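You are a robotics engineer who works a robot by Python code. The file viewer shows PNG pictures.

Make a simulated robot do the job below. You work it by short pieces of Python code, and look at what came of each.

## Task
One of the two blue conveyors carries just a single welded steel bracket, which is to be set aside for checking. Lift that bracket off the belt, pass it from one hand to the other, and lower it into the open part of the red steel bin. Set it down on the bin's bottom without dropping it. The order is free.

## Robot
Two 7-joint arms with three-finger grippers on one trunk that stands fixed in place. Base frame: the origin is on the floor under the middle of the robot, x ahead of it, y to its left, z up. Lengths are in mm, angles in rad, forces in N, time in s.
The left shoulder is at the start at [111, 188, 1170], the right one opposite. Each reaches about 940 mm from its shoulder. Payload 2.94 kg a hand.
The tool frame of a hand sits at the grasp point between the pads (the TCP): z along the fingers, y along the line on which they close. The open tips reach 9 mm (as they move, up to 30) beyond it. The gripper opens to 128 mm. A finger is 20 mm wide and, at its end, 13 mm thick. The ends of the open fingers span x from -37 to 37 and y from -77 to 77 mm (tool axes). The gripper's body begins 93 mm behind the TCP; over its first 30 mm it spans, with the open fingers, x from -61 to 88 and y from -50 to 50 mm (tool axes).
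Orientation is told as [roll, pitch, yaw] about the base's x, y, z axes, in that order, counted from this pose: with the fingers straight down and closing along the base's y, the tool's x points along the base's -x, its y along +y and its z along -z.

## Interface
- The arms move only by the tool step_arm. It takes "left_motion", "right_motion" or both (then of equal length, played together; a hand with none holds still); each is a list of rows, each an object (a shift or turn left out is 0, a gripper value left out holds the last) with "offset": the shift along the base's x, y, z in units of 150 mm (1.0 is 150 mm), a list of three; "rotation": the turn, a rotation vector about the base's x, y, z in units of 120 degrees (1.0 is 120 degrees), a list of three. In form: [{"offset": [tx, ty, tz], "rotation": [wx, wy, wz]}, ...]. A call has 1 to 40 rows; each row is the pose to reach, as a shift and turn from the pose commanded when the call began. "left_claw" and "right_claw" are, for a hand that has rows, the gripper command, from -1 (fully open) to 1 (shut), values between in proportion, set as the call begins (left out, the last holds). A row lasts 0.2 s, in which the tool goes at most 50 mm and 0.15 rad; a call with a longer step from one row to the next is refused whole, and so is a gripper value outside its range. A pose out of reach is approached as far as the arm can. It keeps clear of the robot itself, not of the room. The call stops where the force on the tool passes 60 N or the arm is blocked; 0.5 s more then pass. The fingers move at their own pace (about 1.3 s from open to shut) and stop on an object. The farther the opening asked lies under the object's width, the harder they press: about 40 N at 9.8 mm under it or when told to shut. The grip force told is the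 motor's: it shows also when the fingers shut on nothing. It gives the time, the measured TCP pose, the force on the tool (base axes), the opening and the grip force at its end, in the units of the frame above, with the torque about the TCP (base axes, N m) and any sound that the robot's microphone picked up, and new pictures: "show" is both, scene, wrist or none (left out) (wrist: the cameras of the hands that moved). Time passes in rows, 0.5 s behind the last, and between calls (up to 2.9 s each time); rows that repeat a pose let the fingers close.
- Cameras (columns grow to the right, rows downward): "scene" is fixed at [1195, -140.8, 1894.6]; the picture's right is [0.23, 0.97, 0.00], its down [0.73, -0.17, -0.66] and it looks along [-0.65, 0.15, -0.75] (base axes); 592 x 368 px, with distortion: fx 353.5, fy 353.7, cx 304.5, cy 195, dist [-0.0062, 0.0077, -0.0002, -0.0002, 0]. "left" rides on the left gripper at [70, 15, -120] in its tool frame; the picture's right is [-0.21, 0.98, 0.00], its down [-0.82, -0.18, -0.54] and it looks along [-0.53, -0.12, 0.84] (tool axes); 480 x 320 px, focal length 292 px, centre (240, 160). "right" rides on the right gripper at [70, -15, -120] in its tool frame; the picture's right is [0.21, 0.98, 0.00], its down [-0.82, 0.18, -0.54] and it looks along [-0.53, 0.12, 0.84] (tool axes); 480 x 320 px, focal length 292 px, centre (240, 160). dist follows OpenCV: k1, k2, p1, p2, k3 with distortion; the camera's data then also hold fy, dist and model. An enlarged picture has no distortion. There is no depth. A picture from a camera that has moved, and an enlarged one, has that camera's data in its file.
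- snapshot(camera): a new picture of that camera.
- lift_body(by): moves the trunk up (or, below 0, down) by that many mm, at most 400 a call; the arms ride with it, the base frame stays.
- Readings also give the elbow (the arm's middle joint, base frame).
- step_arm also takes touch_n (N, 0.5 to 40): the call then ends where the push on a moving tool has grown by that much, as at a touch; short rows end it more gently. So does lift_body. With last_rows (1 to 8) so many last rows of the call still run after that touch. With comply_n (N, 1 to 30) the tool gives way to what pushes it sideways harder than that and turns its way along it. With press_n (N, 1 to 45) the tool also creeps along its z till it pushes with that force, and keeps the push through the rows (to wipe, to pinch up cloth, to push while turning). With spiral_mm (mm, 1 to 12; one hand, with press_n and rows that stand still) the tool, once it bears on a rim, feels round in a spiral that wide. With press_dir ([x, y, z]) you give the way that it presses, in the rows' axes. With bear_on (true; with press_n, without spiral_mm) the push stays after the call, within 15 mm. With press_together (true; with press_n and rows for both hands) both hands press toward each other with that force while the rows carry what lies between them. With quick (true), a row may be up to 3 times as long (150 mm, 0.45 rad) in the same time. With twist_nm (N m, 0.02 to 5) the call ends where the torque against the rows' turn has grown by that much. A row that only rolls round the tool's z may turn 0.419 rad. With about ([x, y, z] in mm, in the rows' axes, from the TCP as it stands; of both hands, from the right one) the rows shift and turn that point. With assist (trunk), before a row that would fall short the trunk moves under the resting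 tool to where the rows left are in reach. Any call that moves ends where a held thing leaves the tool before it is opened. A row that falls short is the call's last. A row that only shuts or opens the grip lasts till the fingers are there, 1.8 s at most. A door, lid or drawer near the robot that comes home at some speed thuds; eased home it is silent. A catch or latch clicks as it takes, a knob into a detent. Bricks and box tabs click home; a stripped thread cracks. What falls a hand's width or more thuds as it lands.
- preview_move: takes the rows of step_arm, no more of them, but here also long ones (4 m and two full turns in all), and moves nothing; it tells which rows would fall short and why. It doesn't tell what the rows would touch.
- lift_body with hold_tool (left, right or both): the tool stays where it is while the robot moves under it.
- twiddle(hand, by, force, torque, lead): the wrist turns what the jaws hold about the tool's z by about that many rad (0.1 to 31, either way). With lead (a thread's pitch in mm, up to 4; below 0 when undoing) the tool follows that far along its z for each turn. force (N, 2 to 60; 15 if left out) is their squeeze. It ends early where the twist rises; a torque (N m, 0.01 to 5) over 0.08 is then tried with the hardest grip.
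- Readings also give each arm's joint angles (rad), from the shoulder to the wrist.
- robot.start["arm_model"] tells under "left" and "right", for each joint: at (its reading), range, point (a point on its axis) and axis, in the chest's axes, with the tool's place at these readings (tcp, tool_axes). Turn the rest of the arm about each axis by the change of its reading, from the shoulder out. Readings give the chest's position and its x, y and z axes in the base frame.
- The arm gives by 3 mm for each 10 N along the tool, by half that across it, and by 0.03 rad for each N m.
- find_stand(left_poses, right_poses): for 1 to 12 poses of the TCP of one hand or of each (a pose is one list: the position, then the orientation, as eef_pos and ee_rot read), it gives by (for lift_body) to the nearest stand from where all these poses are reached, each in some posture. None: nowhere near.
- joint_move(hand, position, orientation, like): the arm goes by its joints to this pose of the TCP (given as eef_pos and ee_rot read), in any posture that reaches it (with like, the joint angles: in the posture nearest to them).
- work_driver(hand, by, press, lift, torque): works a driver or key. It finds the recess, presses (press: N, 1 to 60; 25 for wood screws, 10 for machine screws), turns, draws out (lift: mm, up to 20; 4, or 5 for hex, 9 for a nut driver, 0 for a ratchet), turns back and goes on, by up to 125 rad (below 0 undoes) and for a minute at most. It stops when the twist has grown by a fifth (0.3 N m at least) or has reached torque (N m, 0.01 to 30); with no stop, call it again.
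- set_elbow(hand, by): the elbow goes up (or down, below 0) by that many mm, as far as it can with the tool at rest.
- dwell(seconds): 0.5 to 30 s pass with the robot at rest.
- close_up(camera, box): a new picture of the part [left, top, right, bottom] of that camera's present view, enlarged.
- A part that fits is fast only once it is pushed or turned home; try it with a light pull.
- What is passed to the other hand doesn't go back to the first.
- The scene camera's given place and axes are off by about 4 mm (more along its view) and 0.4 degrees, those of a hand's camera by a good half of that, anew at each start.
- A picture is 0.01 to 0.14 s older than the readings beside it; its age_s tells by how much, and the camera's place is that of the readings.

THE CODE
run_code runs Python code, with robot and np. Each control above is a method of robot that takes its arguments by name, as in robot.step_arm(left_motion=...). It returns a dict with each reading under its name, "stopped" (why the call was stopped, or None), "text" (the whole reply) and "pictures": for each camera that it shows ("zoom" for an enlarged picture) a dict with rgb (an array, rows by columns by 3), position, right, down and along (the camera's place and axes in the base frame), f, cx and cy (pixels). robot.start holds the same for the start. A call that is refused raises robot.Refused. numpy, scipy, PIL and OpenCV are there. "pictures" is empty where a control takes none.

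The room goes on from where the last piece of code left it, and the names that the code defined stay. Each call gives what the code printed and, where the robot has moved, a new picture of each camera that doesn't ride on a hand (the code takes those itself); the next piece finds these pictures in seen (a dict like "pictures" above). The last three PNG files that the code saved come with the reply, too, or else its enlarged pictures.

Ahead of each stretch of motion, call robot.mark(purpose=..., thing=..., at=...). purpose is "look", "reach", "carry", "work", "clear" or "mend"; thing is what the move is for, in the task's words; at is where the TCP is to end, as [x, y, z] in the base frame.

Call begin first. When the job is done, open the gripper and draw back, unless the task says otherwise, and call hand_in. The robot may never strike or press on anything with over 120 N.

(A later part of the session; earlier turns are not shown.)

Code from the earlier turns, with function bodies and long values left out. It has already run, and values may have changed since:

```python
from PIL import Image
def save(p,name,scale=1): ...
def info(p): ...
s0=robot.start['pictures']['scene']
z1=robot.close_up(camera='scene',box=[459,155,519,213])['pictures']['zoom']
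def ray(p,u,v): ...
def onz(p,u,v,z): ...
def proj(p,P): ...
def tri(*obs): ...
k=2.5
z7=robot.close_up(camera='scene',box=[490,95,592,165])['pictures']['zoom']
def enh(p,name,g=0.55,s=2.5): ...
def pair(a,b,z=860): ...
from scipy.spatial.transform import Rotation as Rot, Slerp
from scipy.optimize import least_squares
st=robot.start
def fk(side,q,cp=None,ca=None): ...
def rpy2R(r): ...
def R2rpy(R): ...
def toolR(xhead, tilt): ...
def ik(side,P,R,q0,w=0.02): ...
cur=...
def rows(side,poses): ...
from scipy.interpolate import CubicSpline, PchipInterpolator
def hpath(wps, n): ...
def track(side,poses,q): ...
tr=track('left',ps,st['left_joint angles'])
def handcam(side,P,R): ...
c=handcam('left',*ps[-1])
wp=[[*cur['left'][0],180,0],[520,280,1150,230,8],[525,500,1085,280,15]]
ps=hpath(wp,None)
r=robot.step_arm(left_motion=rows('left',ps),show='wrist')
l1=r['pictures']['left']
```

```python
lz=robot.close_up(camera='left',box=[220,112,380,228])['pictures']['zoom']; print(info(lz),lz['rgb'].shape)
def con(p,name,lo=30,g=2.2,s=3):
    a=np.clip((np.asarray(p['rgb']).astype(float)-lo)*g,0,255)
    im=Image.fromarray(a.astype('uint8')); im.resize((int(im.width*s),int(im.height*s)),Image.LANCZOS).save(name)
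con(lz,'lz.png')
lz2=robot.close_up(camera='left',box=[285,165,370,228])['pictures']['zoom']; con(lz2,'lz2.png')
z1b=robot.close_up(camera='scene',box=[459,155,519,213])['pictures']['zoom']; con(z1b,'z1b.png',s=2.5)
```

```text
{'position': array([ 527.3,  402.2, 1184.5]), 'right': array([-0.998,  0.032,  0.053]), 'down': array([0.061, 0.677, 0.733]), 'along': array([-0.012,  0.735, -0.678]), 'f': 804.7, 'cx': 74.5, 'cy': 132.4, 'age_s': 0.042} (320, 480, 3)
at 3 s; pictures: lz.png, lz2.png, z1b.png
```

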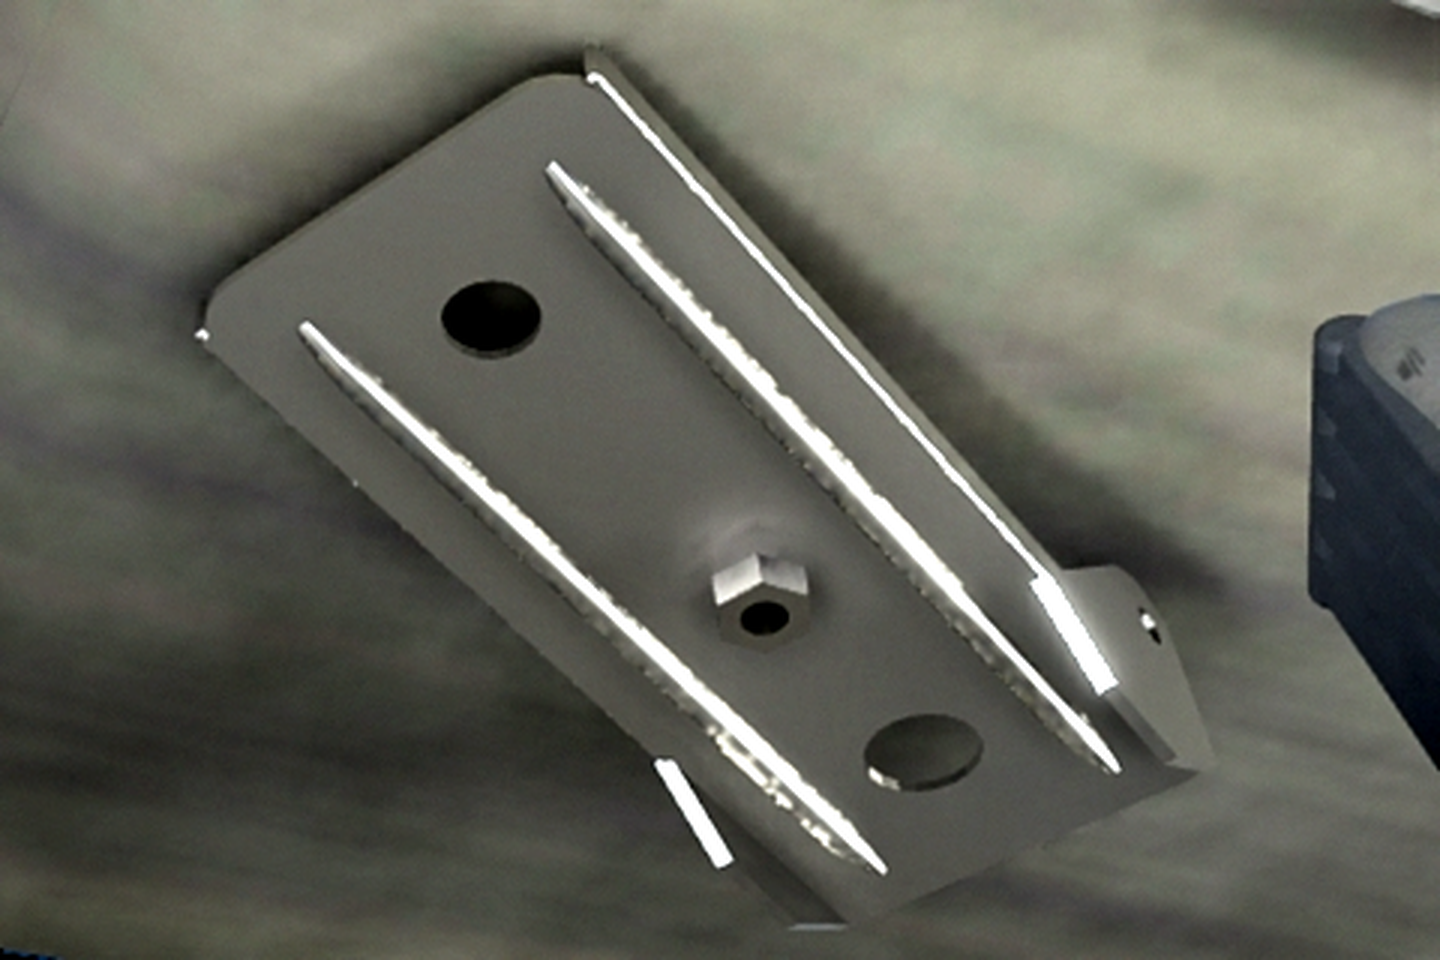

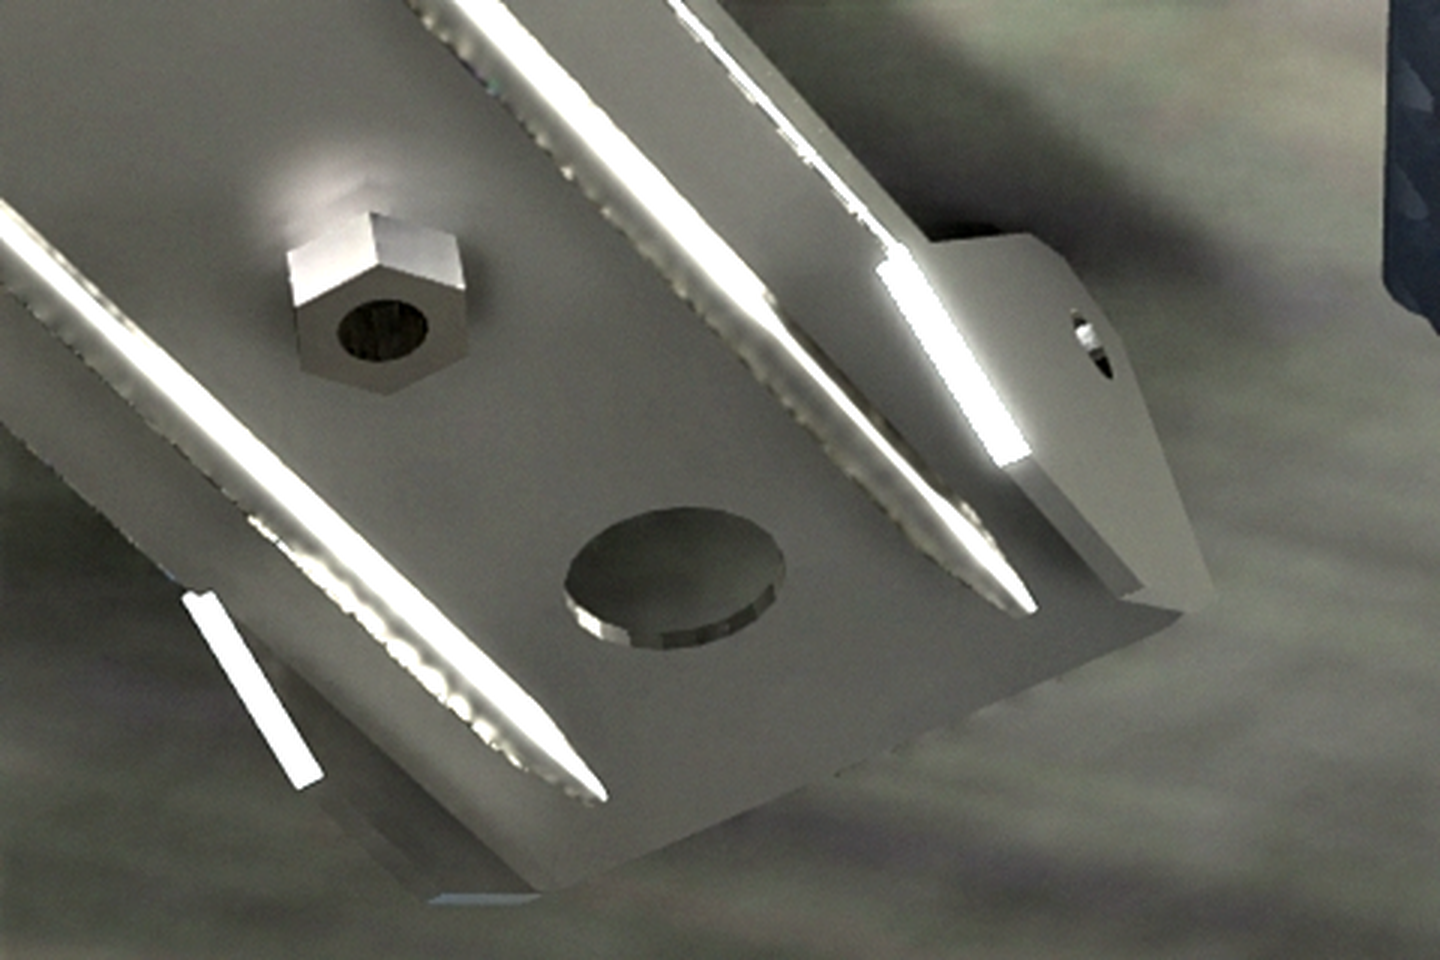

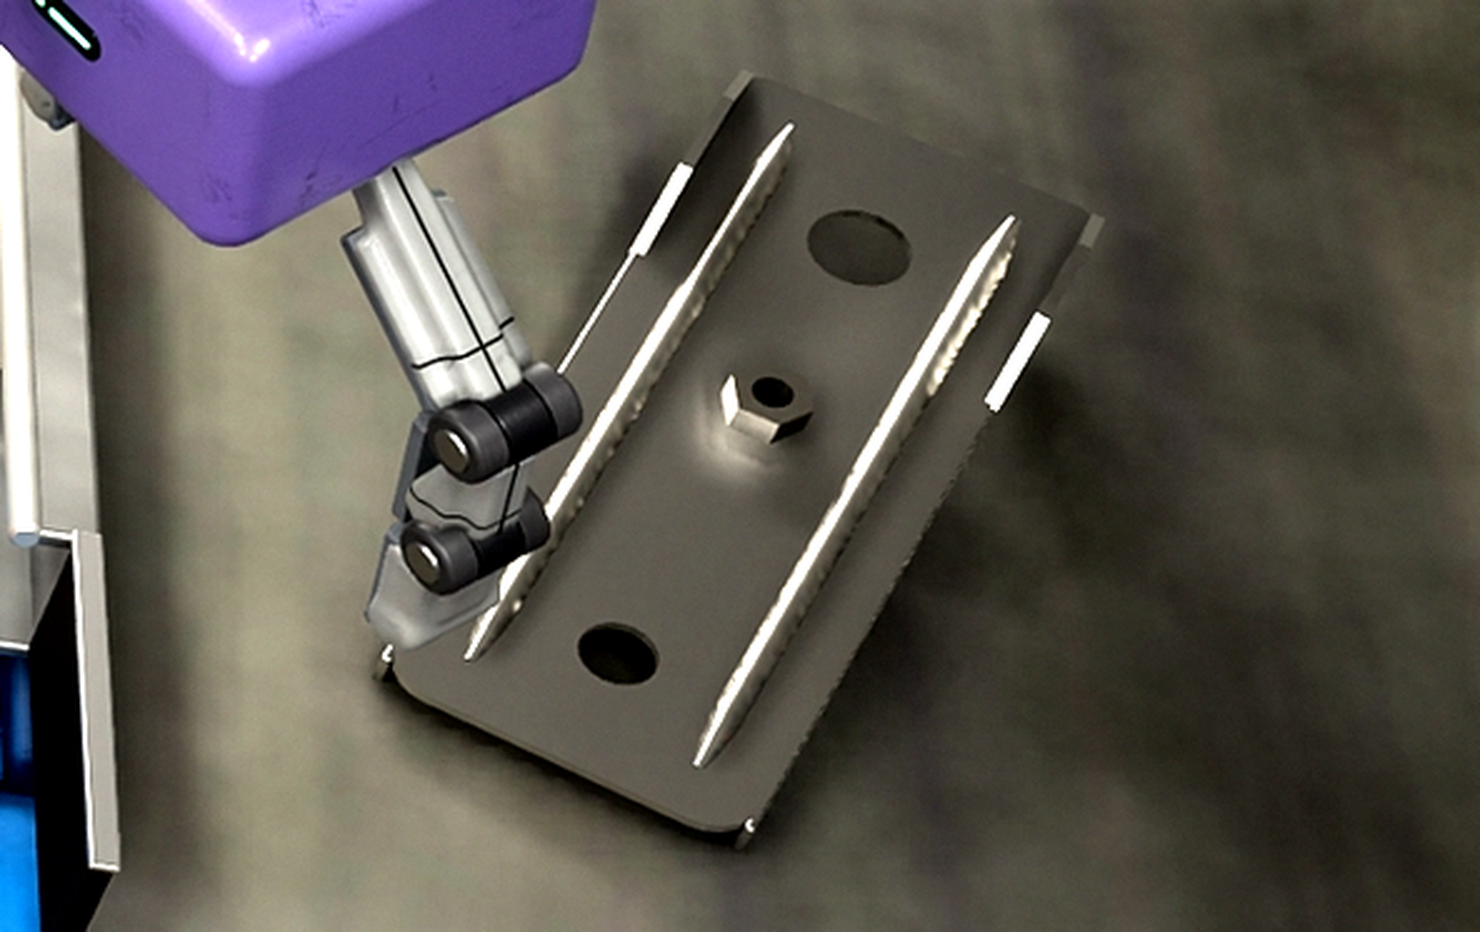

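```python
M={'h1':((618,653),(491,319)),'h2':((859,247),(923,753)),'nut':((772,391),(765,618)),
'ribLn':((468,658),(551,163)),'ribRn':((697,765),(302,324)),'ribLf':((792,125),(1119,771)),'ribRf':((1012,216),(886,873)),
'flLn':((386,657),(594,78)),'flRn':((751,825),(202,335)),'lugLa':((638,253),(1040,578)),'lugRa':((992,407),(665,760)),
'lugLb':((685,166),(1107,690)),'lugRb':((1043,316),(724,864)),'farL':((752,76),(1199,771)),'farR':((1090,212),(848,924)),'botLn':((378,678),(592,44))}
X={}
for n,(a,b) in M.items():
    X[n],e=tri((z1,a[0]/k,a[1]/k),(lz,b[0]/3,b[1]/3)); print(n,X[n],e)
ax=(X['ribLf']+X['ribRf']-X['ribLn']-X['ribRn']);print('head',np.degrees(np.arctan2(ax[1],ax[0])),'slope',np.degrees(np.arcsin(ax[2]/np.linalg.norm(ax))))
ax[2]=0;ax/=np.linalg.norm(ax);lat=np.array([-ax[1],ax[0],0]);O=(X['flLn']+X['flRn'])/2;O[2]=0
B=lambda P:np.array([(P-O)@ax,(P-O)@lat,P[2]])
for n in X: print(n,B(X[n]))
def onplane(p,u,v,P,n):
    o,d=ray(p,u,v);return o+d*((P-o)@n)/(d@n)
Pl=tri((z1,679/k,164/k),(lz2,1030/3,455/3))[0];print('outer',B(Pl))
for u,v in [(908,250),(1030,455),(1143,585),(1205,608),(1213,585),(1110,305),(1070,255),(1030,233),(932,242),(1092,345)]:
    print((u,v),B(onplane(lz2,u/3,v/3,Pl,lat)))
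print('rail',tri((z1,105/k,866/k),(l1,708/3,160/3)),tri((z1,88/k,535/k),(l1,968/3,255/3)))
for z in (970,990,1010): print('guard',onz(l1,700/3,925/3,z),onz(l1,1165/3,805/3,z),onz(z7,195/k,510/k,z),onz(z7,1070/k,930/k,z))
```

```text
h1 [469.406 733.363 866.427] [2.7, 2.7]
h2 [369.879 857.725 884.321] [0.8, 0.8]
nut [411.334 806.285 883.887] [0.5, 0.5]
ribLn [459.706 699.603 862.085] [3.6, 3.6]
ribRn [505.514 731.786 866.463] [2.8, 2.8]
ribLf [324.787 867.285 885.08 ] [2.1, 2.1]
ribRf [373.881 895.46  891.381] [1.3, 1.3]
flLn [453.197 681.974 860.077] [3.6, 3.6]
flRn [524.56 734.16 865.71] [3.0, 3.0]
lugLa [349.442 812.916 872.033] [0.3, 0.3]
lugRa [426.898 858.271 882.262] [0.1, 0.1]
lugLb [340.146 823.134 893.625] [1.6, 1.6]
lugRb [416.424 870.221 902.015] [0.7, 0.7]
farL [308.363 864.655 888.128] [2.1, 2.1]
farR [381.159 910.519 895.824] [1.0, 1.0]
botLn [451.867 683.632 849.906] [4.4, 4.4]
head 128.8141950279683 slope 6.428134231583405
h1 [ 31.915  -0.682 866.427]
h2 [191.2    -1.082 884.321]
nut [125.134  -1.142 883.887]
ribLn [ 11.69   28.036 862.085]
ribRn [  8.054 -27.828 866.463]
ribLf [226.912  28.06  885.08 ]
ribRf [218.093 -27.853 891.381]
flLn [  2.034  44.157 860.077]
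flRn [ -2.034 -44.157 865.71 ]
lugLa [169.095  42.928 872.033]
lugRa [155.885 -45.852 882.262]
lugLb [182.883  43.767 893.625]
lugRb [171.761 -45.182 902.015]
farL [235.157  42.505 888.128]
farR [225.265 -42.963 895.824]
botLn [  4.16   44.155 849.906]
outer [184.412  45.356 892.426]
(908, 250) [168.615  45.356 872.985]
(1030, 455) [187.48   45.356 892.349]
(1143, 585) [214.722  45.356 897.109]
(1205, 608) [239.16   45.356 888.659]
(1213, 585) [247.486  45.356 881.254]
(1110, 305) [251.807  45.356 834.746]
(1070, 255) [241.282  45.356 832.303]
(1030, 233) [225.489  45.356 837.7  ]
(932, 242) [179.603  45.356 865.499]
(1092, 345) [234.494  45.356 850.825]
rail (array([522.303, 554.07 , 899.549]), [5.0, 5.0]) (array([417.609, 610.555, 883.907]), [6.1, 6.1])
guard [ 556.361 1157.029  970.   ] [245.927 969.767 970.   ] [249.379 913.887 970.   ] [ 474.264 1045.163  970.   ]
guard [ 553.651 1086.649  990.   ] [272.162 916.847 990.   ] [269.833 891.073 990.   ] [ 489.854 1019.509  990.   ]
guard [ 550.941 1016.268 1010.   ] [ 298.398  863.927 1010.   ] [ 290.288  868.259 1010.   ] [ 505.444  993.855 1010.   ]
at 3 s; pictures: none, as the robot has not moved
```

```python
def corr(p,c,Rt=None):
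    Rt=np.eye(3) if Rt is None else Rt
    D=Rot.from_rotvec(Rt@c[3:]).as_matrix();q=dict(p)
    q['position']=p['position']+Rt@c[:3]
    for n in ('right','down','along'): q[n]=D@p[n]
    return q
base={'h1':[32,0,866],'h2':[191,0,884],'nut':[125,0,884],'ribn':[10,28,864],'ribf':[222,28,888],'fln':[0,44,863],'luga':[162,44,877],'lugb':[177,44,898],'far':[230,43,892],'botn':[2,44,852]}
names=list(base)
def key(n):
    if 'L' in n: return n.replace('L',''),1
    if 'R' in n: return n.replace('R',''),-1
    return n,0
Rl1=rpy2R(r['left_ee_rot'])
obs=[]
for n,(a,b) in M.items():
    obs.append(('s',z1,None,n,np.array(a)/k,0.8)); obs.append(('l',lz,Rl1,n,np.array(b)/3,0.8))
def unpack(x):
    return x[:2],x[2],x[3:9],x[9:15],dict(zip(names,x[15:].reshape(-1,3)))
def world(x,n):
    o,th,cs,cl,pts=unpack(x);b,sg=key(n);s,w,h=pts[b]
    return np.array([o[0]+s*np.cos(th)-sg*w*np.sin(th),o[1]+s*np.sin(th)+sg*w*np.cos(th),h])
def res(x):
    o,th,cs,cl,pts=unpack(x);out=[cs[:3]/4,cs[3:]/0.006,cl[:3]/2.3,cl[3:]/0.004,[pts['fln'][0],pts['h1'][1],pts['h2'][1],pts['nut'][1],pts['botn'][1]-pts['fln'][1]]]
    for c,p,Rt,n,uv,sg in obs:
        out.append((proj(corr(p,cs if c=='s' else cl,Rt),world(x,n))-uv)/sg)
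    return np.concatenate(out)
x0=np.r_[O[:2],np.radians(129),np.zeros(12),np.array([base[n] for n in names],float).ravel()]
def fit():
    s=least_squares(res,x0,x_scale='jac');sd=np.sqrt(np.diag(np.linalg.inv(s.jac.T@s.jac)))
    o,th,cs,cl,pts=unpack(s.x);print(o,sd[:2],np.degrees(th),cs,cl,'rms',np.sqrt(np.mean(s.fun**2)))
    for n in names: print(n,pts[n],unpack(sd)[4][n])
    return s.x
xs=fit()
o,th,cs,cl,pts=unpack(xs)
ax=np.array([np.cos(th),np.sin(th),0]);lat=np.array([-ax[1],ax[0],0]);O=np.r_[o,0]
cz=corr(lz2,cl,Rl1)
for dw in (1.5,2.0,2.5):
  Pl=O+lat*(pts['lugb'][1]+dw)
  print([B(onplane(cz,u/3,v/3,Pl,lat))[[0,2]].round(1).tolist() for u,v in [(908,250),(1030,455),(1143,585),(1205,608),(1213,585),(1110,305),(1070,255),(1030,233),(932,242),(1092,345)]])
```

```text
[492.86 684.84] [2.83  3.241] 129.14481121567977 [-0.362 -1.187 -0.571 -0.004  0.004  0.006] [-0.402 -0.187 -0.089  0.     0.001  0.002] rms 0.49823524048984313
h1 [ 28.286   0.    888.865] [1.44  1.    3.539]
h2 [172.394   0.    911.163] [2.527 1.    3.905]
nut [111.728   0.    909.555] [1.914 1.    3.675]
ribn [  9.318  27.189 884.733] [1.272 0.257 3.467]
ribf [203.578  27.089 913.63 ] [2.724 0.281 3.965]
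fln [ -0.     42.83  883.361] [1.    0.302 3.457]
luga [143.34   42.845 905.994] [2.061 0.32  3.759]
lugb [159.544  42.899 923.707] [2.194 0.32  3.718]
far [209.788  41.135 917.933] [2.796 0.328 3.967]
botn [  2.025  42.783 873.304] [1.674 0.432 3.804]
[[143.9, 905.7], [160.3, 923.4], [183.9, 928.1], [205.1, 920.9], [212.2, 914.4], [216.0, 873.1], [206.9, 870.7], [193.3, 875.2], [153.5, 899.2], [201.1, 887.1]]
[[142.1, 907.0], [158.5, 924.6], [182.0, 929.3], [203.0, 922.1], [210.1, 915.7], [213.9, 874.5], [204.8, 872.2], [191.3, 876.7], [151.7, 900.6], [199.0, 888.5]]
[[140.3, 908.3], [156.6, 925.8], [180.0, 930.5], [200.9, 923.4], [208.0, 917.0], [211.7, 876.0], [202.7, 873.6], [189.2, 878.1], [149.8, 901.9], [196.9, 889.9]]
at 3 s; pictures: none, as the robot has not moved
```

```python
from PIL import ImageDraw
hz=robot.close_up(camera='scene',box=[415,90,500,200])['pictures']['zoom']
hr=robot.close_up(camera='scene',box=[160,90,245,195])['pictures']['zoom']
def overlay(p,segs,name,s=2.5):
    im=Image.fromarray(np.asarray(p['rgb']).astype('uint8'));im=im.resize((int(im.width*s),int(im.height*s)),Image.LANCZOS);d=ImageDraw.Draw(im)
    for pl,c in segs: d.line([tuple(proj(p,P)*s) for P in pl],fill=c,width=1)
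    im.save(name)
def box(P,R,x,y,z,c):
    out=[]
    for zz in z: out.append(([P+R@np.array([a,b,zz]) for a,b in [(x[0],y[0]),(x[1],y[0]),(x[1],y[1]),(x[0],y[1]),(x[0],y[0])]],c))
    for a in x:
        for b in y: out.append(([P+R@np.array([a,b,zz]) for zz in z],c))
    return out
for p,side,nm in((hz,'left','hz.png'),(hr,'right','hr.png')):
    P=np.array(r[side+'_eef_pos']);R=rpy2R(r[side+'_ee_rot']);sg=1 if side=='left' else -1
    overlay(corr(p,cs),box(P,R,(-61,88),(-50,50),(-93,-123),'yellow')+box(P,R,(-37,37),(-77,77),(9,),'cyan')+box(P,R,(69,71),(15*sg-1,15*sg+1),(-121,-119),'red'),nm)
```

```text
at 3 s; pictures: hz.png, hr.png
```

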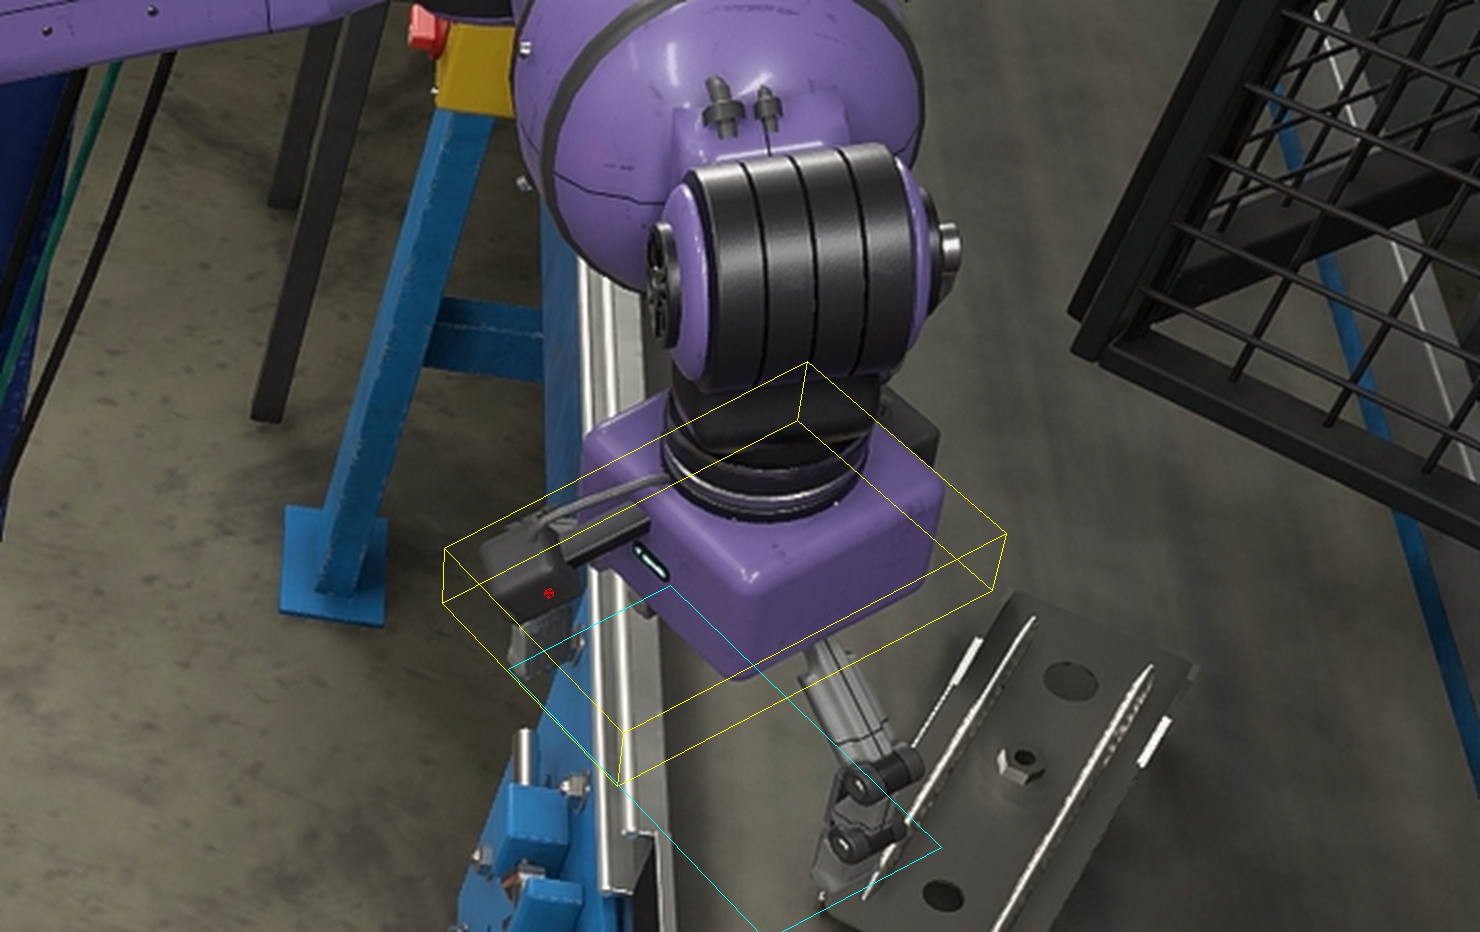

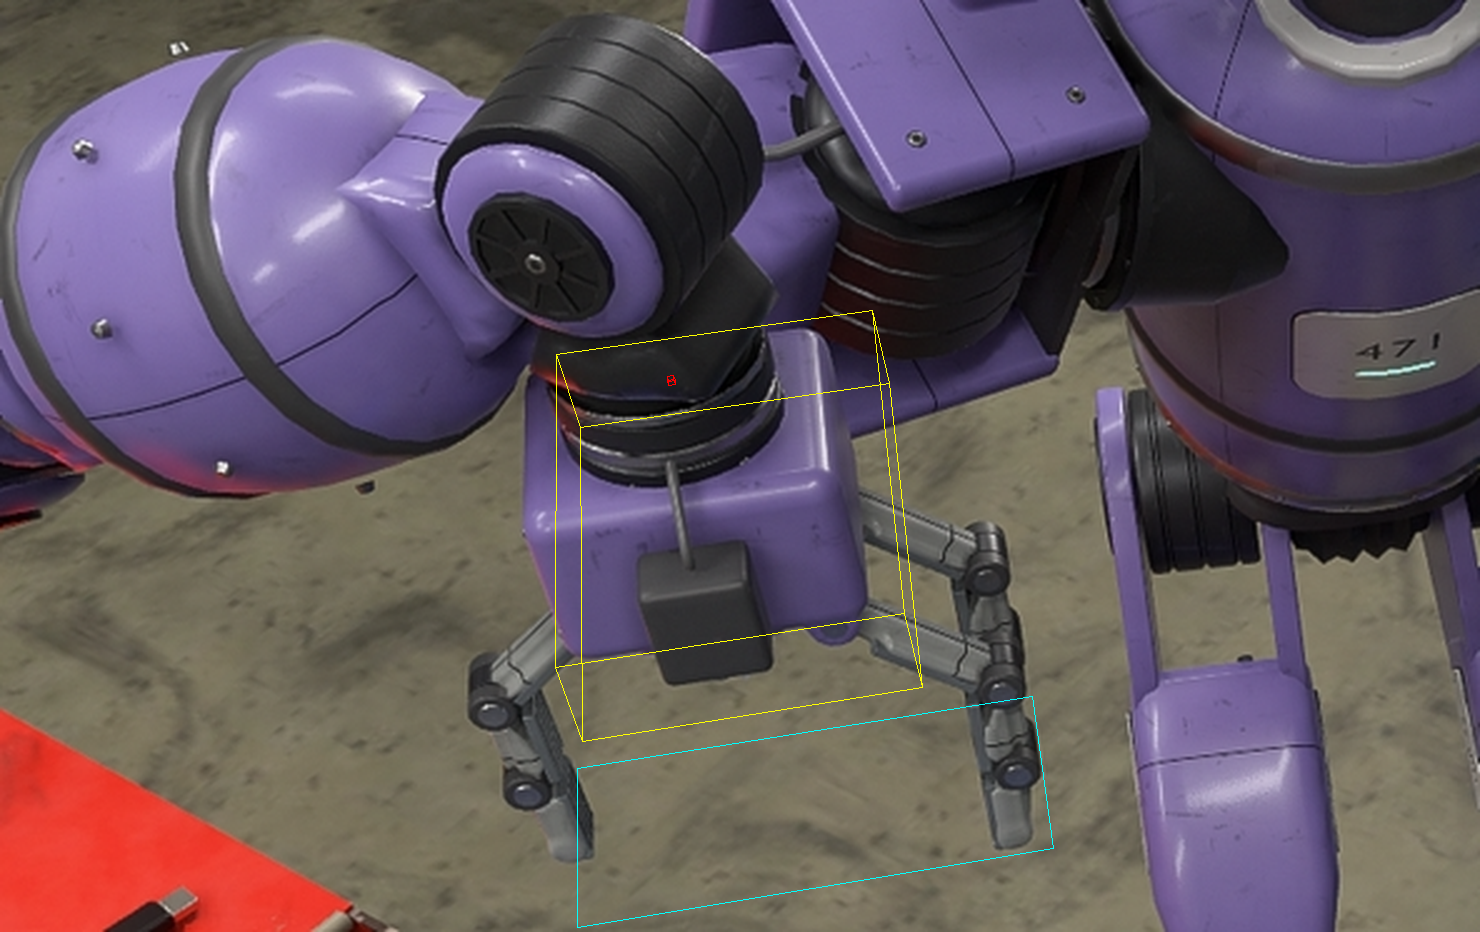

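```python
def hv(a): return np.array([np.cos(np.radians(a)),np.sin(np.radians(a)),0])
def test(g,tl,trr,d,dz=8,C=(450,-20,1000),n=36,verbose=False):
    PL=np.array(C,float);PR=PL+hv(g)*d+[0,0,dz]
    pl=hpath([[*cur['left'][0],280,15],[500,250,1040,(280+g+180)/2,tl],[*PL,g+180,tl]],n-8);pl+= [pl[-1]]*8
    pre=PR+hv(g)*90+[0,0,50]
    pr=hpath([[*cur['right'][0],180,0],[450,-280,1100,60,5],[*pre,g,trr]],n-6)+hpath([[*pre,g,trr],[*PR,g,trr]],6)
    t=robot.preview_move(left_motion=rows('left',pl),right_motion=rows('right',pr))['text']
    print(g,tl,trr,d,t)
    if verbose:
        print(track('left',pl,r['left_joint angles'])[-1],track('right',pr,r['right_joint angles'])[-1])
test(-60,15,15,87,verbose=True)
for g in (-45,-70,-90):
    for tl,trr,d in [(15,25,90),(15,15,90),(15,10,90),(15,5,90),(15,0,90)]:
        test(g,tl,trr,d)
```

```text
-60 15 15 87 right hand would fall short: row 23, 24, 25, 26, 27, 28, 29, 30, 31, 32, 33, 34, 35, 36 (row 23: joint 6, 7 at its end (1 is at the shoulder); short by 3.0 mm and 2.147 rad; another posture of the arm reaches the last pose; with assist the robot looks for a place from which the rows are in reach)
(array([ 2.019,  1.058, -1.153,  2.272,  1.587, -1.416,  0.643]), np.float64(5.936449806327955e-13), array([ 425.871,  369.809, 1205.853])) (array([ 1.828,  1.287, -0.997,  2.028, -1.237,  1.548,  2.243]), np.float64(1.3820039246851921e-05), array([ 370.066, -444.596, 1187.075]))
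-45 15 25 90 right hand would fall short: row 24, 25, 26, 27, 28, 29, 30, 31, 32, 33, 34, 35, 36 (row 24: joint 6, 7 at its end (1 is at the shoulder); short by 6.0 mm and 2.217 rad; another posture of the arm reaches the last pose; with assist the robot looks for a place from which the rows are in reach)
-45 15 15 90 right hand would fall short: row 24, 25, 26, 27, 28, 29, 30, 31, 32, 33, 34, 35, 36 (row 24: joint 6, 7 at its end (1 is at the shoulder); short by 5.0 mm and 2.217 rad; another posture of the arm reaches the last pose; with assist the robot looks for a place from which the rows are in reach)
-45 15 10 90 right hand would fall short: row 24, 25, 26, 27, 28, 29, 30, 31, 32, 33, 34, 35, 36 (row 24: joint 6, 7 at its end (1 is at the shoulder); short by 5.0 mm and 2.217 rad; another posture of the arm reaches the last pose; with assist the robot looks for a place from which the rows are in reach)
-45 15 5 90 right hand would fall short: row 25, 26, 27, 28, 29, 30, 31, 32, 33, 34, 35, 36 (row 25: joint 6, 7 at its end (1 is at the shoulder); short by 5.0 mm and 2.077 rad; another posture of the arm reaches the last pose; with assist the robot looks for a place from which the rows are in reach)
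-45 15 0 90 right hand would fall short: row 24, 25, 26, 27, 28, 29, 30, 31, 32, 33, 34, 35, 36 (row 24: joint 6, 7 at its end (1 is at the shoulder); short by 5.0 mm and 2.199 rad; another posture of the arm reaches the last pose; with assist the robot looks for a place from which the rows are in reach)
-70 15 25 90 right hand would fall short: row 22, 23, 24, 25, 26, 27, 28, 29, 30, 31, 32, 33, 34, 35, 36 (row 22: joint 6, 7 at its end (1 is at the shoulder); short by 2.0 mm and 2.164 rad; another posture of the arm reaches the last pose; with assist the robot looks for a place from which the rows are in reach)
-70 15 15 90 right hand would fall short: row 22, 23, 24, 25, 26, 27, 28, 29, 30, 31, 32, 33, 34, 35, 36 (row 22: joint 6, 7 at its end (1 is at the shoulder); short by 2.0 mm and 2.164 rad; another posture of the arm reaches the last pose; with assist the robot looks for a place from which the rows are in reach)
-70 15 10 90 right hand would fall short: row 22, 23, 24, 25, 26, 27, 28, 29, 30, 31, 32, 33, 34, 35, 36 (row 22: joint 6, 7 at its end (1 is at the shoulder); short by 2.0 mm and 2.164 rad; another posture of the arm reaches the last pose; with assist the robot looks for a place from which the rows are in reach)
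-70 15 5 90 right hand would fall short: row 22, 23, 24, 25, 26, 27, 28, 29, 30, 31, 32, 33, 34, 35, 36 (row 22: joint 6, 7 at its end (1 is at the shoulder); short by 2.0 mm and 2.164 rad; another posture of the arm reaches the last pose; with assist the robot looks for a place from which the rows are in reach)
-70 15 0 90 right hand would fall short: row 22, 23, 24, 25, 26, 27, 28, 29, 30, 31, 32, 33, 34, 35, 36 (row 22: joint 6, 7 at its end (1 is at the shoulder); short by 3.0 mm and 2.164 rad; another posture of the arm reaches the last pose; with assist the robot looks for a place from which the rows are in reach)
-90 15 25 90 left hand would fall short: row 27 (row 27: the arm would meet the robot's body; short by 12.0 mm and 3.543 rad; another posture of the arm reaches the last pose; with assist the robot looks for a place from which the rows are in reach)
right hand would fall short: row 20, 21, 22, 23, 24, 25, 26, 27, 28, 29, 30, 31, 32, 33, 34, 35, 36 (row 20: joint 6, 7 at its end (1 is at the shoulder); short by 1.0 mm and 2.217 rad; another posture of the arm reaches the last pose; with assist the robot looks for a place from which the rows are in reach)
-90 15 15 90 left hand would fall short: row 27 (row 27: the arm would meet the robot's body; short by 12.0 mm and 3.543 rad; another posture of the arm reaches the last pose; with assist the robot looks for a place from which the rows are in reach)
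right hand would fall short: row 20, 21, 22, 23, 24, 25, 26, 27, 28, 29, 30, 31, 32, 33, 34, 35, 36 (row 20: joint 6, 7 at its end (1 is at the shoulder); short by 1.0 mm and 2.217 rad; another posture of the arm reaches the last pose; with assist the robot looks for a place from which the rows are in reach)
-90 15 10 90 left hand would fall short: row 27 (row 27: the arm would meet the robot's body; short by 12.0 mm and 3.543 rad; another posture of the arm reaches the last pose; with assist the robot looks for a place from which the rows are in reach)
right hand would fall short: row 21, 22, 23, 24, 25, 26, 27, 28, 29, 30, 31, 32, 33, 34, 35, 36 (row 21: joint 6, 7 at its end (1 is at the shoulder); short by 1.0 mm and 2.042 rad; another posture of the arm reaches the last pose; with assist the robot looks for a place from which the rows are in reach)
-90 15 5 90 left hand would fall short: row 27 (row 27: the arm would meet the robot's body; short by 12.0 mm and 3.543 rad; another posture of the arm reaches the last pose; with assist the robot looks for a place from which the rows are in reach)
right hand would fall short: row 21, 22, 23, 24, 25, 26, 27, 28, 29, 30, 31, 32, 33, 34, 35, 36 (row 21: joint 6, 7 at its end (1 is at the shoulder); short by 1.0 mm and 2.042 rad; another posture of the arm reaches the last pose; with assist the robot looks for a place from which the rows are in reach)
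-90 15 0 90 left hand would fall short: row 27 (row 27: the arm would meet the robot's body; short by 12.0 mm and 3.543 rad; another posture of the arm reaches the last pose; with assist the robot looks for a place from which the rows are in reach)
right hand would fall short: row 20, 21, 22, 23, 24, 25, 26, 27, 28, 29, 30, 31, 32, 33, 34, 35, 36 (row 20: joint 6, 7 at its end (1 is at the shoulder); short by 1.0 mm and 2.217 rad; another posture of the arm reaches the last pose; with assist the robot looks for a place from which the rows are in reach)
at 3 s; pictures: scene
```

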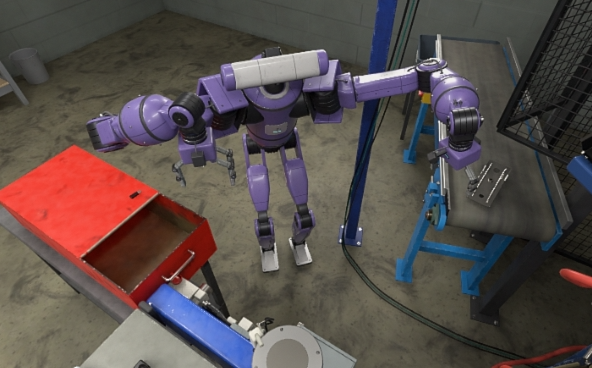

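```python
def rows(side,poses):
    P0,Rr=cur[side];out=[];prev=np.zeros(3)
    for P,R in poses:
        w=Rot.from_matrix(R@Rr.T).as_rotvec();a=np.linalg.norm(w)
        if a>1e-6:
            w2=w*(a-2*np.pi)/a
            if np.linalg.norm(w2-prev)<np.linalg.norm(w-prev): w=w2
        prev=w
        out.append({'offset':[float(v) for v in (P-P0)/150],'rotation':[float(v) for v in w/np.radians(120)]})
    return out
for g in (-45,-70):
    for tl,trr,d in [(15,25,90),(15,15,90),(15,10,90),(15,5,90),(15,0,90),(5,0,70)]:
        test(g,tl,trr,d)
```

```text
-45 15 25 90 every row is in reach
-45 15 15 90 every row is in reach
-45 15 10 90 every row is in reach
-45 15 5 90 every row is in reach
-45 15 0 90 every row is in reach
-45 5 0 70 every row is in reach
-70 15 25 90 every row is in reach
-70 15 15 90 every row is in reach
-70 15 10 90 every row is in reach
-70 15 5 90 every row is in reach
-70 15 0 90 every row is in reach
-70 5 0 70 every row is in reach
at 3 s; pictures: scene
```

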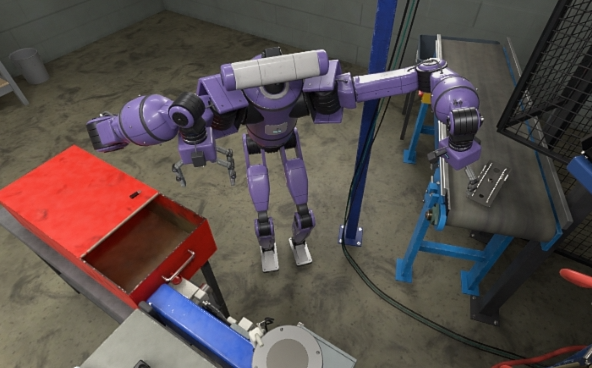

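```python
XH=np.degrees(th)+180;TL=16
Rg=toolR(XH,TL)
G=O+ax*79+[0,0,873+37]
pre=G-Rg[:,2]*55
print(G,pre)
ps=hpath([[*cur['left'][0],280,15],[492,640,1035,298,15.6],[*pre,XH,TL]],None);print(len(ps))
print(robot.preview_move(left_motion=rows('left',ps))['text'])
robot.mark(purpose='reach',thing='welded steel bracket',at=[float(v) for v in G.round()])
r=robot.step_arm(left_motion=rows('left',ps),left_claw=-0.75,show='wrist'); print(r['text'])
cur['left']=ps[-1]
rr=robot.snapshot(camera='left');print(rr['text']);l2=rr['pictures']['left']; save(l2,'l2.png',3);print(info(l2),info(r['pictures']['left']))
```

```text
[442.989 746.108 910.   ] [452.559 734.351 962.869]
7
every row is in reach
t: 5.3
left_eef_pos: [452.8, 734.7, 964.4]
left_ee_rot: [-0.005, -0.277, 2.254]
left_wrist_force: [-0.1, 0.8, 0.1]
left_wrist_torque: [0.06, 0.01, -0.01]
left_grip_width: 112.3
left_grasp_force: 0.0
left_joint angles: [1.597, 1.873, -1.372, 1.129, 1.686, -1.48, 1.925]
left_elbow: [193.4, 538.8, 1244.6]
right_eef_pos: [417.3, -255.4, 1145.5]
right_ee_rot: [0.001, 0.001, 0.0]
right_wrist_force: [-0.2, -0.1, -0.2]
right_wrist_torque: [-0.04, 0.0, -0.02]
right_grip_width: 128.1
right_grasp_force: 0.1
right_joint angles: [1.71, 1.649, -0.475, 2.164, -1.049, 1.974, -2.023]
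right_elbow: [260.6, -513.8, 1235.0]
left joints allow a turn about the tool's z of: [4.887, -1.047]
trunk travel left (down, up): [-368.0, 179.0]
chest position: [63.0, -0.6, 1161.5]
chest axes: [[0.8576, 0.0002, -0.5143], [-0.0001, 1.0, 0.0003], [0.5143, -0.0002, 0.8576]]
taken
{'position': array([ 502.2,  647.1, 1058.8]), 'right': array([-0.889, -0.455,  0.054]), 'down': array([-0.267,  0.61 ,  0.746]), 'along': array([-0.372,  0.649, -0.664]), 'f': 291.7, 'cx': 240.0, 'cy': 160.0, 'age_s': 0.024} {'position': array([ 502.2,  647.1, 1058.8]), 'right': array([-0.889, -0.455,  0.054]), 'down': array([-0.267,  0.61 ,  0.746]), 'along': array([-0.372,  0.649, -0.664]), 'f': 291.7, 'cx': 240.0, 'cy': 160.0, 'age_s': 0.024}
at 5 s; pictures: scene, l2.png
```

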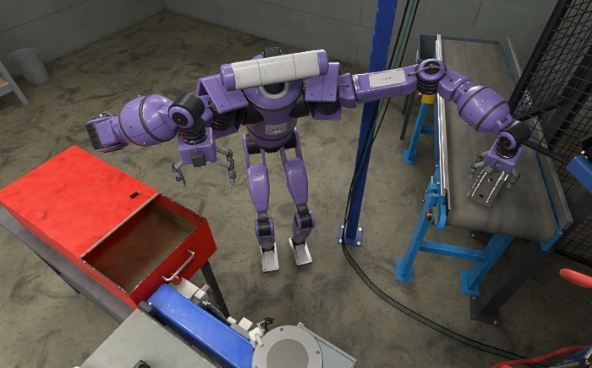

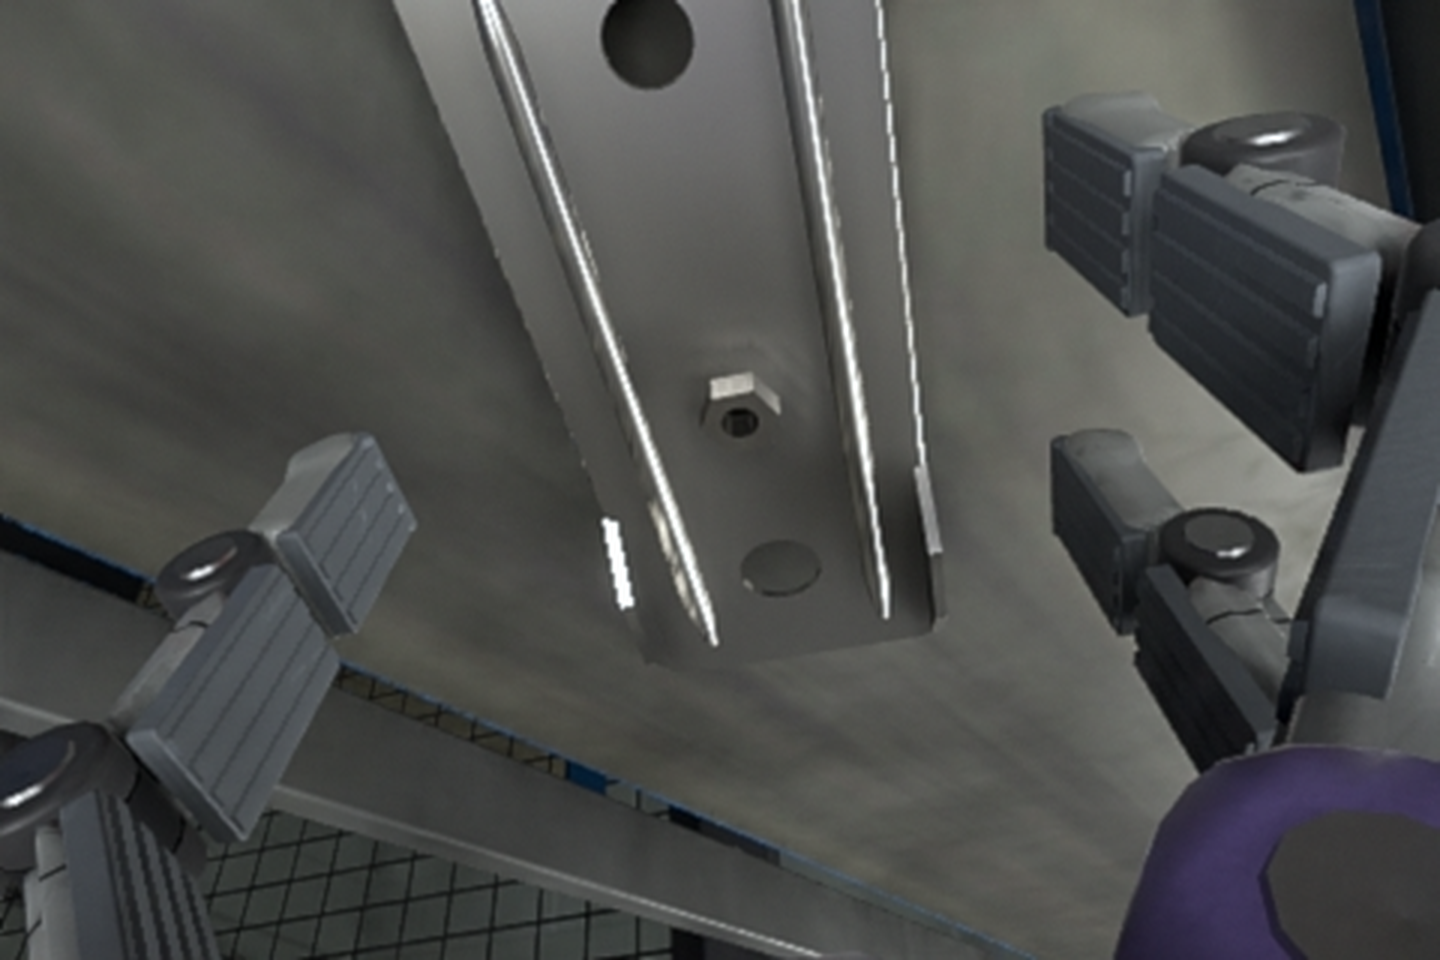

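```python
Rl2=rpy2R(r['left_ee_rot']);Pl2=np.array(r['left_eef_pos'])
M2={'h1':(647,40),'h2':(781,568),'nut':(740,423),'ribLf':(887,617),'ribRf':(715,645),'lugLa':(920,467),'lugRa':(609,520),'lugLb':(935,551),'lugRb':(626,607),'farL':(932,631),'farR':(655,662)}
for n,uv in M2.items():
    print(n,uv,proj(corr(l2,cl,Rl2),world(xs,n))*3)
    obs.append(('l',l2,Rl2,n,np.array(uv)/3,0.8))
xs=fit()
o,th,cs,cl,pts=unpack(xs)
ax=np.array([np.cos(th),np.sin(th),0]);lat=np.array([-ax[1],ax[0],0]);O=np.r_[o,0]
print('TCP',B(Pl2))
def tool(p,P,R,u,v,y): return R.T@(onplane(corr(p,cl,R),u/3,v/3,P+R[:,1]*y,R[:,1])-P)
for u,v,y in [(1045,110,56.1),(1046,247,56.1),(1052,440,56.1),(1052,535,56.1),(372,440,-56.1),(417,525,-56.1),(1128,315,56.1),(350,632,-56.1)]: print(tool(l2,Pl2,Rl2,u,v,y))
P1=np.array([525.6, 502.0, 1084.6])
for u,v,y in [(1127,108,64),(1121,252,64),(1117,457,64),(1114,557,64),(312,472,-64),(362,560,-64)]: print(tool(l1,P1,Rl1,u,v,y))
z1c=robot.close_up(camera='scene',box=[455,140,530,213])['pictures']['zoom']; save(z1c,'z1c.png',2.5)
```

```text
h1 (647, 40) [655.773  27.933]
h2 (781, 568) [787.814 568.81 ]
nut (740, 423) [748.336 419.558]
ribLf (887, 617) [890.249 617.793]
ribRf (715, 645) [719.502 645.072]
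lugLa (920, 467) [929.683 462.878]
lugRa (609, 520) [615.821 519.503]
lugLb (935, 551) [946.276 552.698]
lugRb (626, 607) [631.548 605.43 ]
farL (932, 631) [939.472 632.898]
farR (655, 662) [681.597 673.275]
[492.34  688.654] [1.619 1.68 ] 129.09006052404183 [ 0.989 -2.336  1.752 -0.004  0.003  0.005] [-2.119  1.026  1.129  0.004  0.002  0.002] rms 1.04578724998114
h1 [ 29.421  -0.    884.863] [1.329 1.    2.566]
h2 [174.005   0.    907.459] [2.034 1.    2.792]
nut [113.095  -0.    905.944] [1.636 1.    2.707]
ribn [  9.409  27.372 881.427] [1.272 0.232 2.641]
ribf [205.444  27.364 909.962] [1.997 0.242 2.725]
fln [  0.     43.116 880.086] [1.    0.246 2.644]
luga [144.685  43.148 902.485] [1.603 0.259 2.658]
lugb [161.1    43.17  920.138] [1.675 0.258 2.621]
far [210.003  41.859 914.914] [1.991 0.267 2.701]
botn [  2.158  43.032 869.756] [1.661 0.402 2.926]
TCP [ 60.671   1.655 964.4  ]
[35.757 56.1   13.518]
[15.66  56.1   14.414]
[-18.406  56.1    13.365]
[-39.949  56.1    14.535]
[  8.234 -56.1     9.983]
[-10.184 -56.1    10.63 ]
[ 17.705  56.1   -17.575]
[ -7.806 -56.1   -19.856]
[35.671 64.     3.088]
[15.66  64.     3.784]
[-19.354  64.      3.105]
[-40.668  64.      3.173]
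[  8.726 -64.     -1.828]
[ -9.736 -64.     -1.592]
at 5 s; pictures: z1c.png
```

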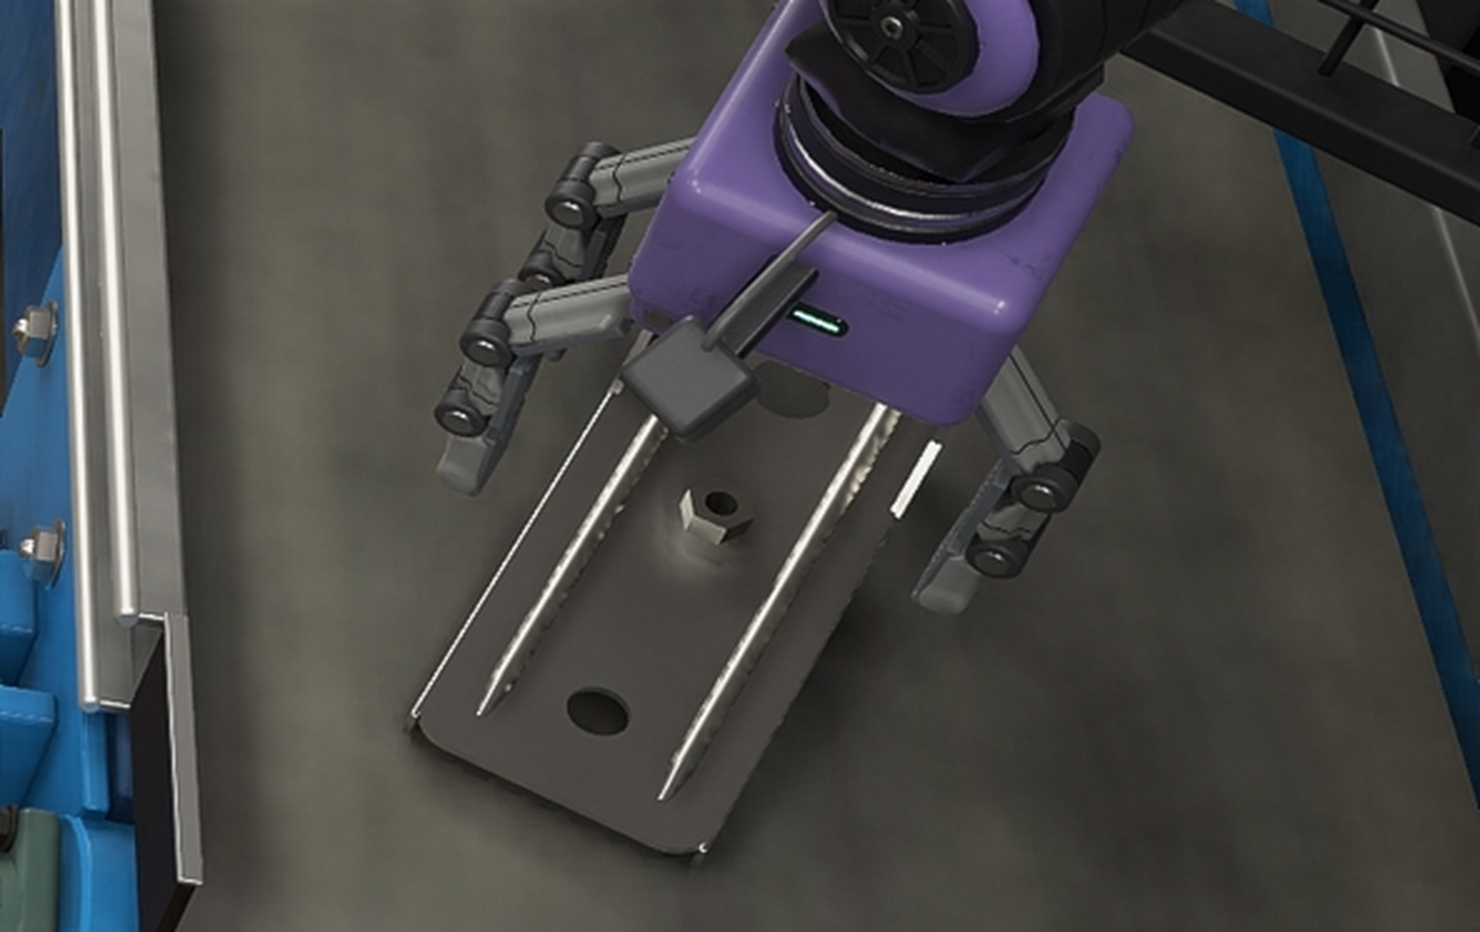

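```python
XH=np.degrees(th)+180;Rg=toolR(XH,TL)
G=O+ax*79+[0,0,906]
ds=[50,40,30,22,16,12,10,8,6,4,2,0,-2,-4,-6,-8,-10,-12,-14]
P0=cur['left'][0];d0=(G-P0)@Rg[:,2];err=P0-(G-Rg[:,2]*d0);print(G,d0,err)
ps=[(G-Rg[:,2]*d+err*max(0,(d-30)/(d0-30)),Rg) for d in ds]
robot.mark(purpose='reach',thing='welded steel bracket',at=[float(v) for v in G.round()])
r=robot.step_arm(left_motion=rows('left',ps),left_claw=1-2*103/128,touch_n=3,show='wrist'); print(r['text'])
l3=r['pictures']['left']; save(l3,'l3.png',3)
z1c=robot.close_up(camera='scene',box=[455,140,530,213])['pictures']['zoom']; save(z1c,'z1c.png',2.5)
print(B(np.array(r['left_eef_pos'])))
```

```text
[442.527 749.97  906.   ] 59.75138871174186 [-0.353 -2.836 -0.567]
t: 10.3
left_eef_pos: [440.6, 752.8, 897.3]
left_ee_rot: [-0.003, -0.277, 2.254]
left_wrist_force: [0.3, 0.3, 0.9]
left_wrist_torque: [-0.01, 0.01, -0.05]
left_grip_width: 102.9
left_grasp_force: 0.2
left_joint angles: [1.468, 1.827, -1.429, 1.082, 1.766, -1.311, 1.895]
left_elbow: [202.0, 541.7, 1225.0]
right_eef_pos: [417.3, -255.2, 1145.5]
right_ee_rot: [0.001, 0.001, 0.0]
right_wrist_force: [-0.5, 0.2, -0.1]
right_wrist_torque: [0.0, 0.01, -0.02]
right_grip_width: 128.1
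right_grasp_force: 0.0
right_joint angles: [1.71, 1.649, -0.475, 2.164, -1.049, 1.974, -2.023]
right_elbow: [260.6, -513.8, 1235.0]
left joints allow a turn about the tool's z of: [4.887, -1.047]
trunk travel left (down, up): [-369.0, 178.0]
chest position: [63.0, -0.4, 1161.4]
chest axes: [[0.8576, 0.0, -0.5143], [0.0, 1.0, 0.0001], [0.5143, 0.0, 0.8576]]
stopped in row 18 (left hand): the force on the tool changed by as much as was asked; the commanded pose now lies on the row's line, as far along as the tool got
[ 82.412  -0.289 897.3  ]
at 10 s; pictures: scene, l3.png, z1c.png
```

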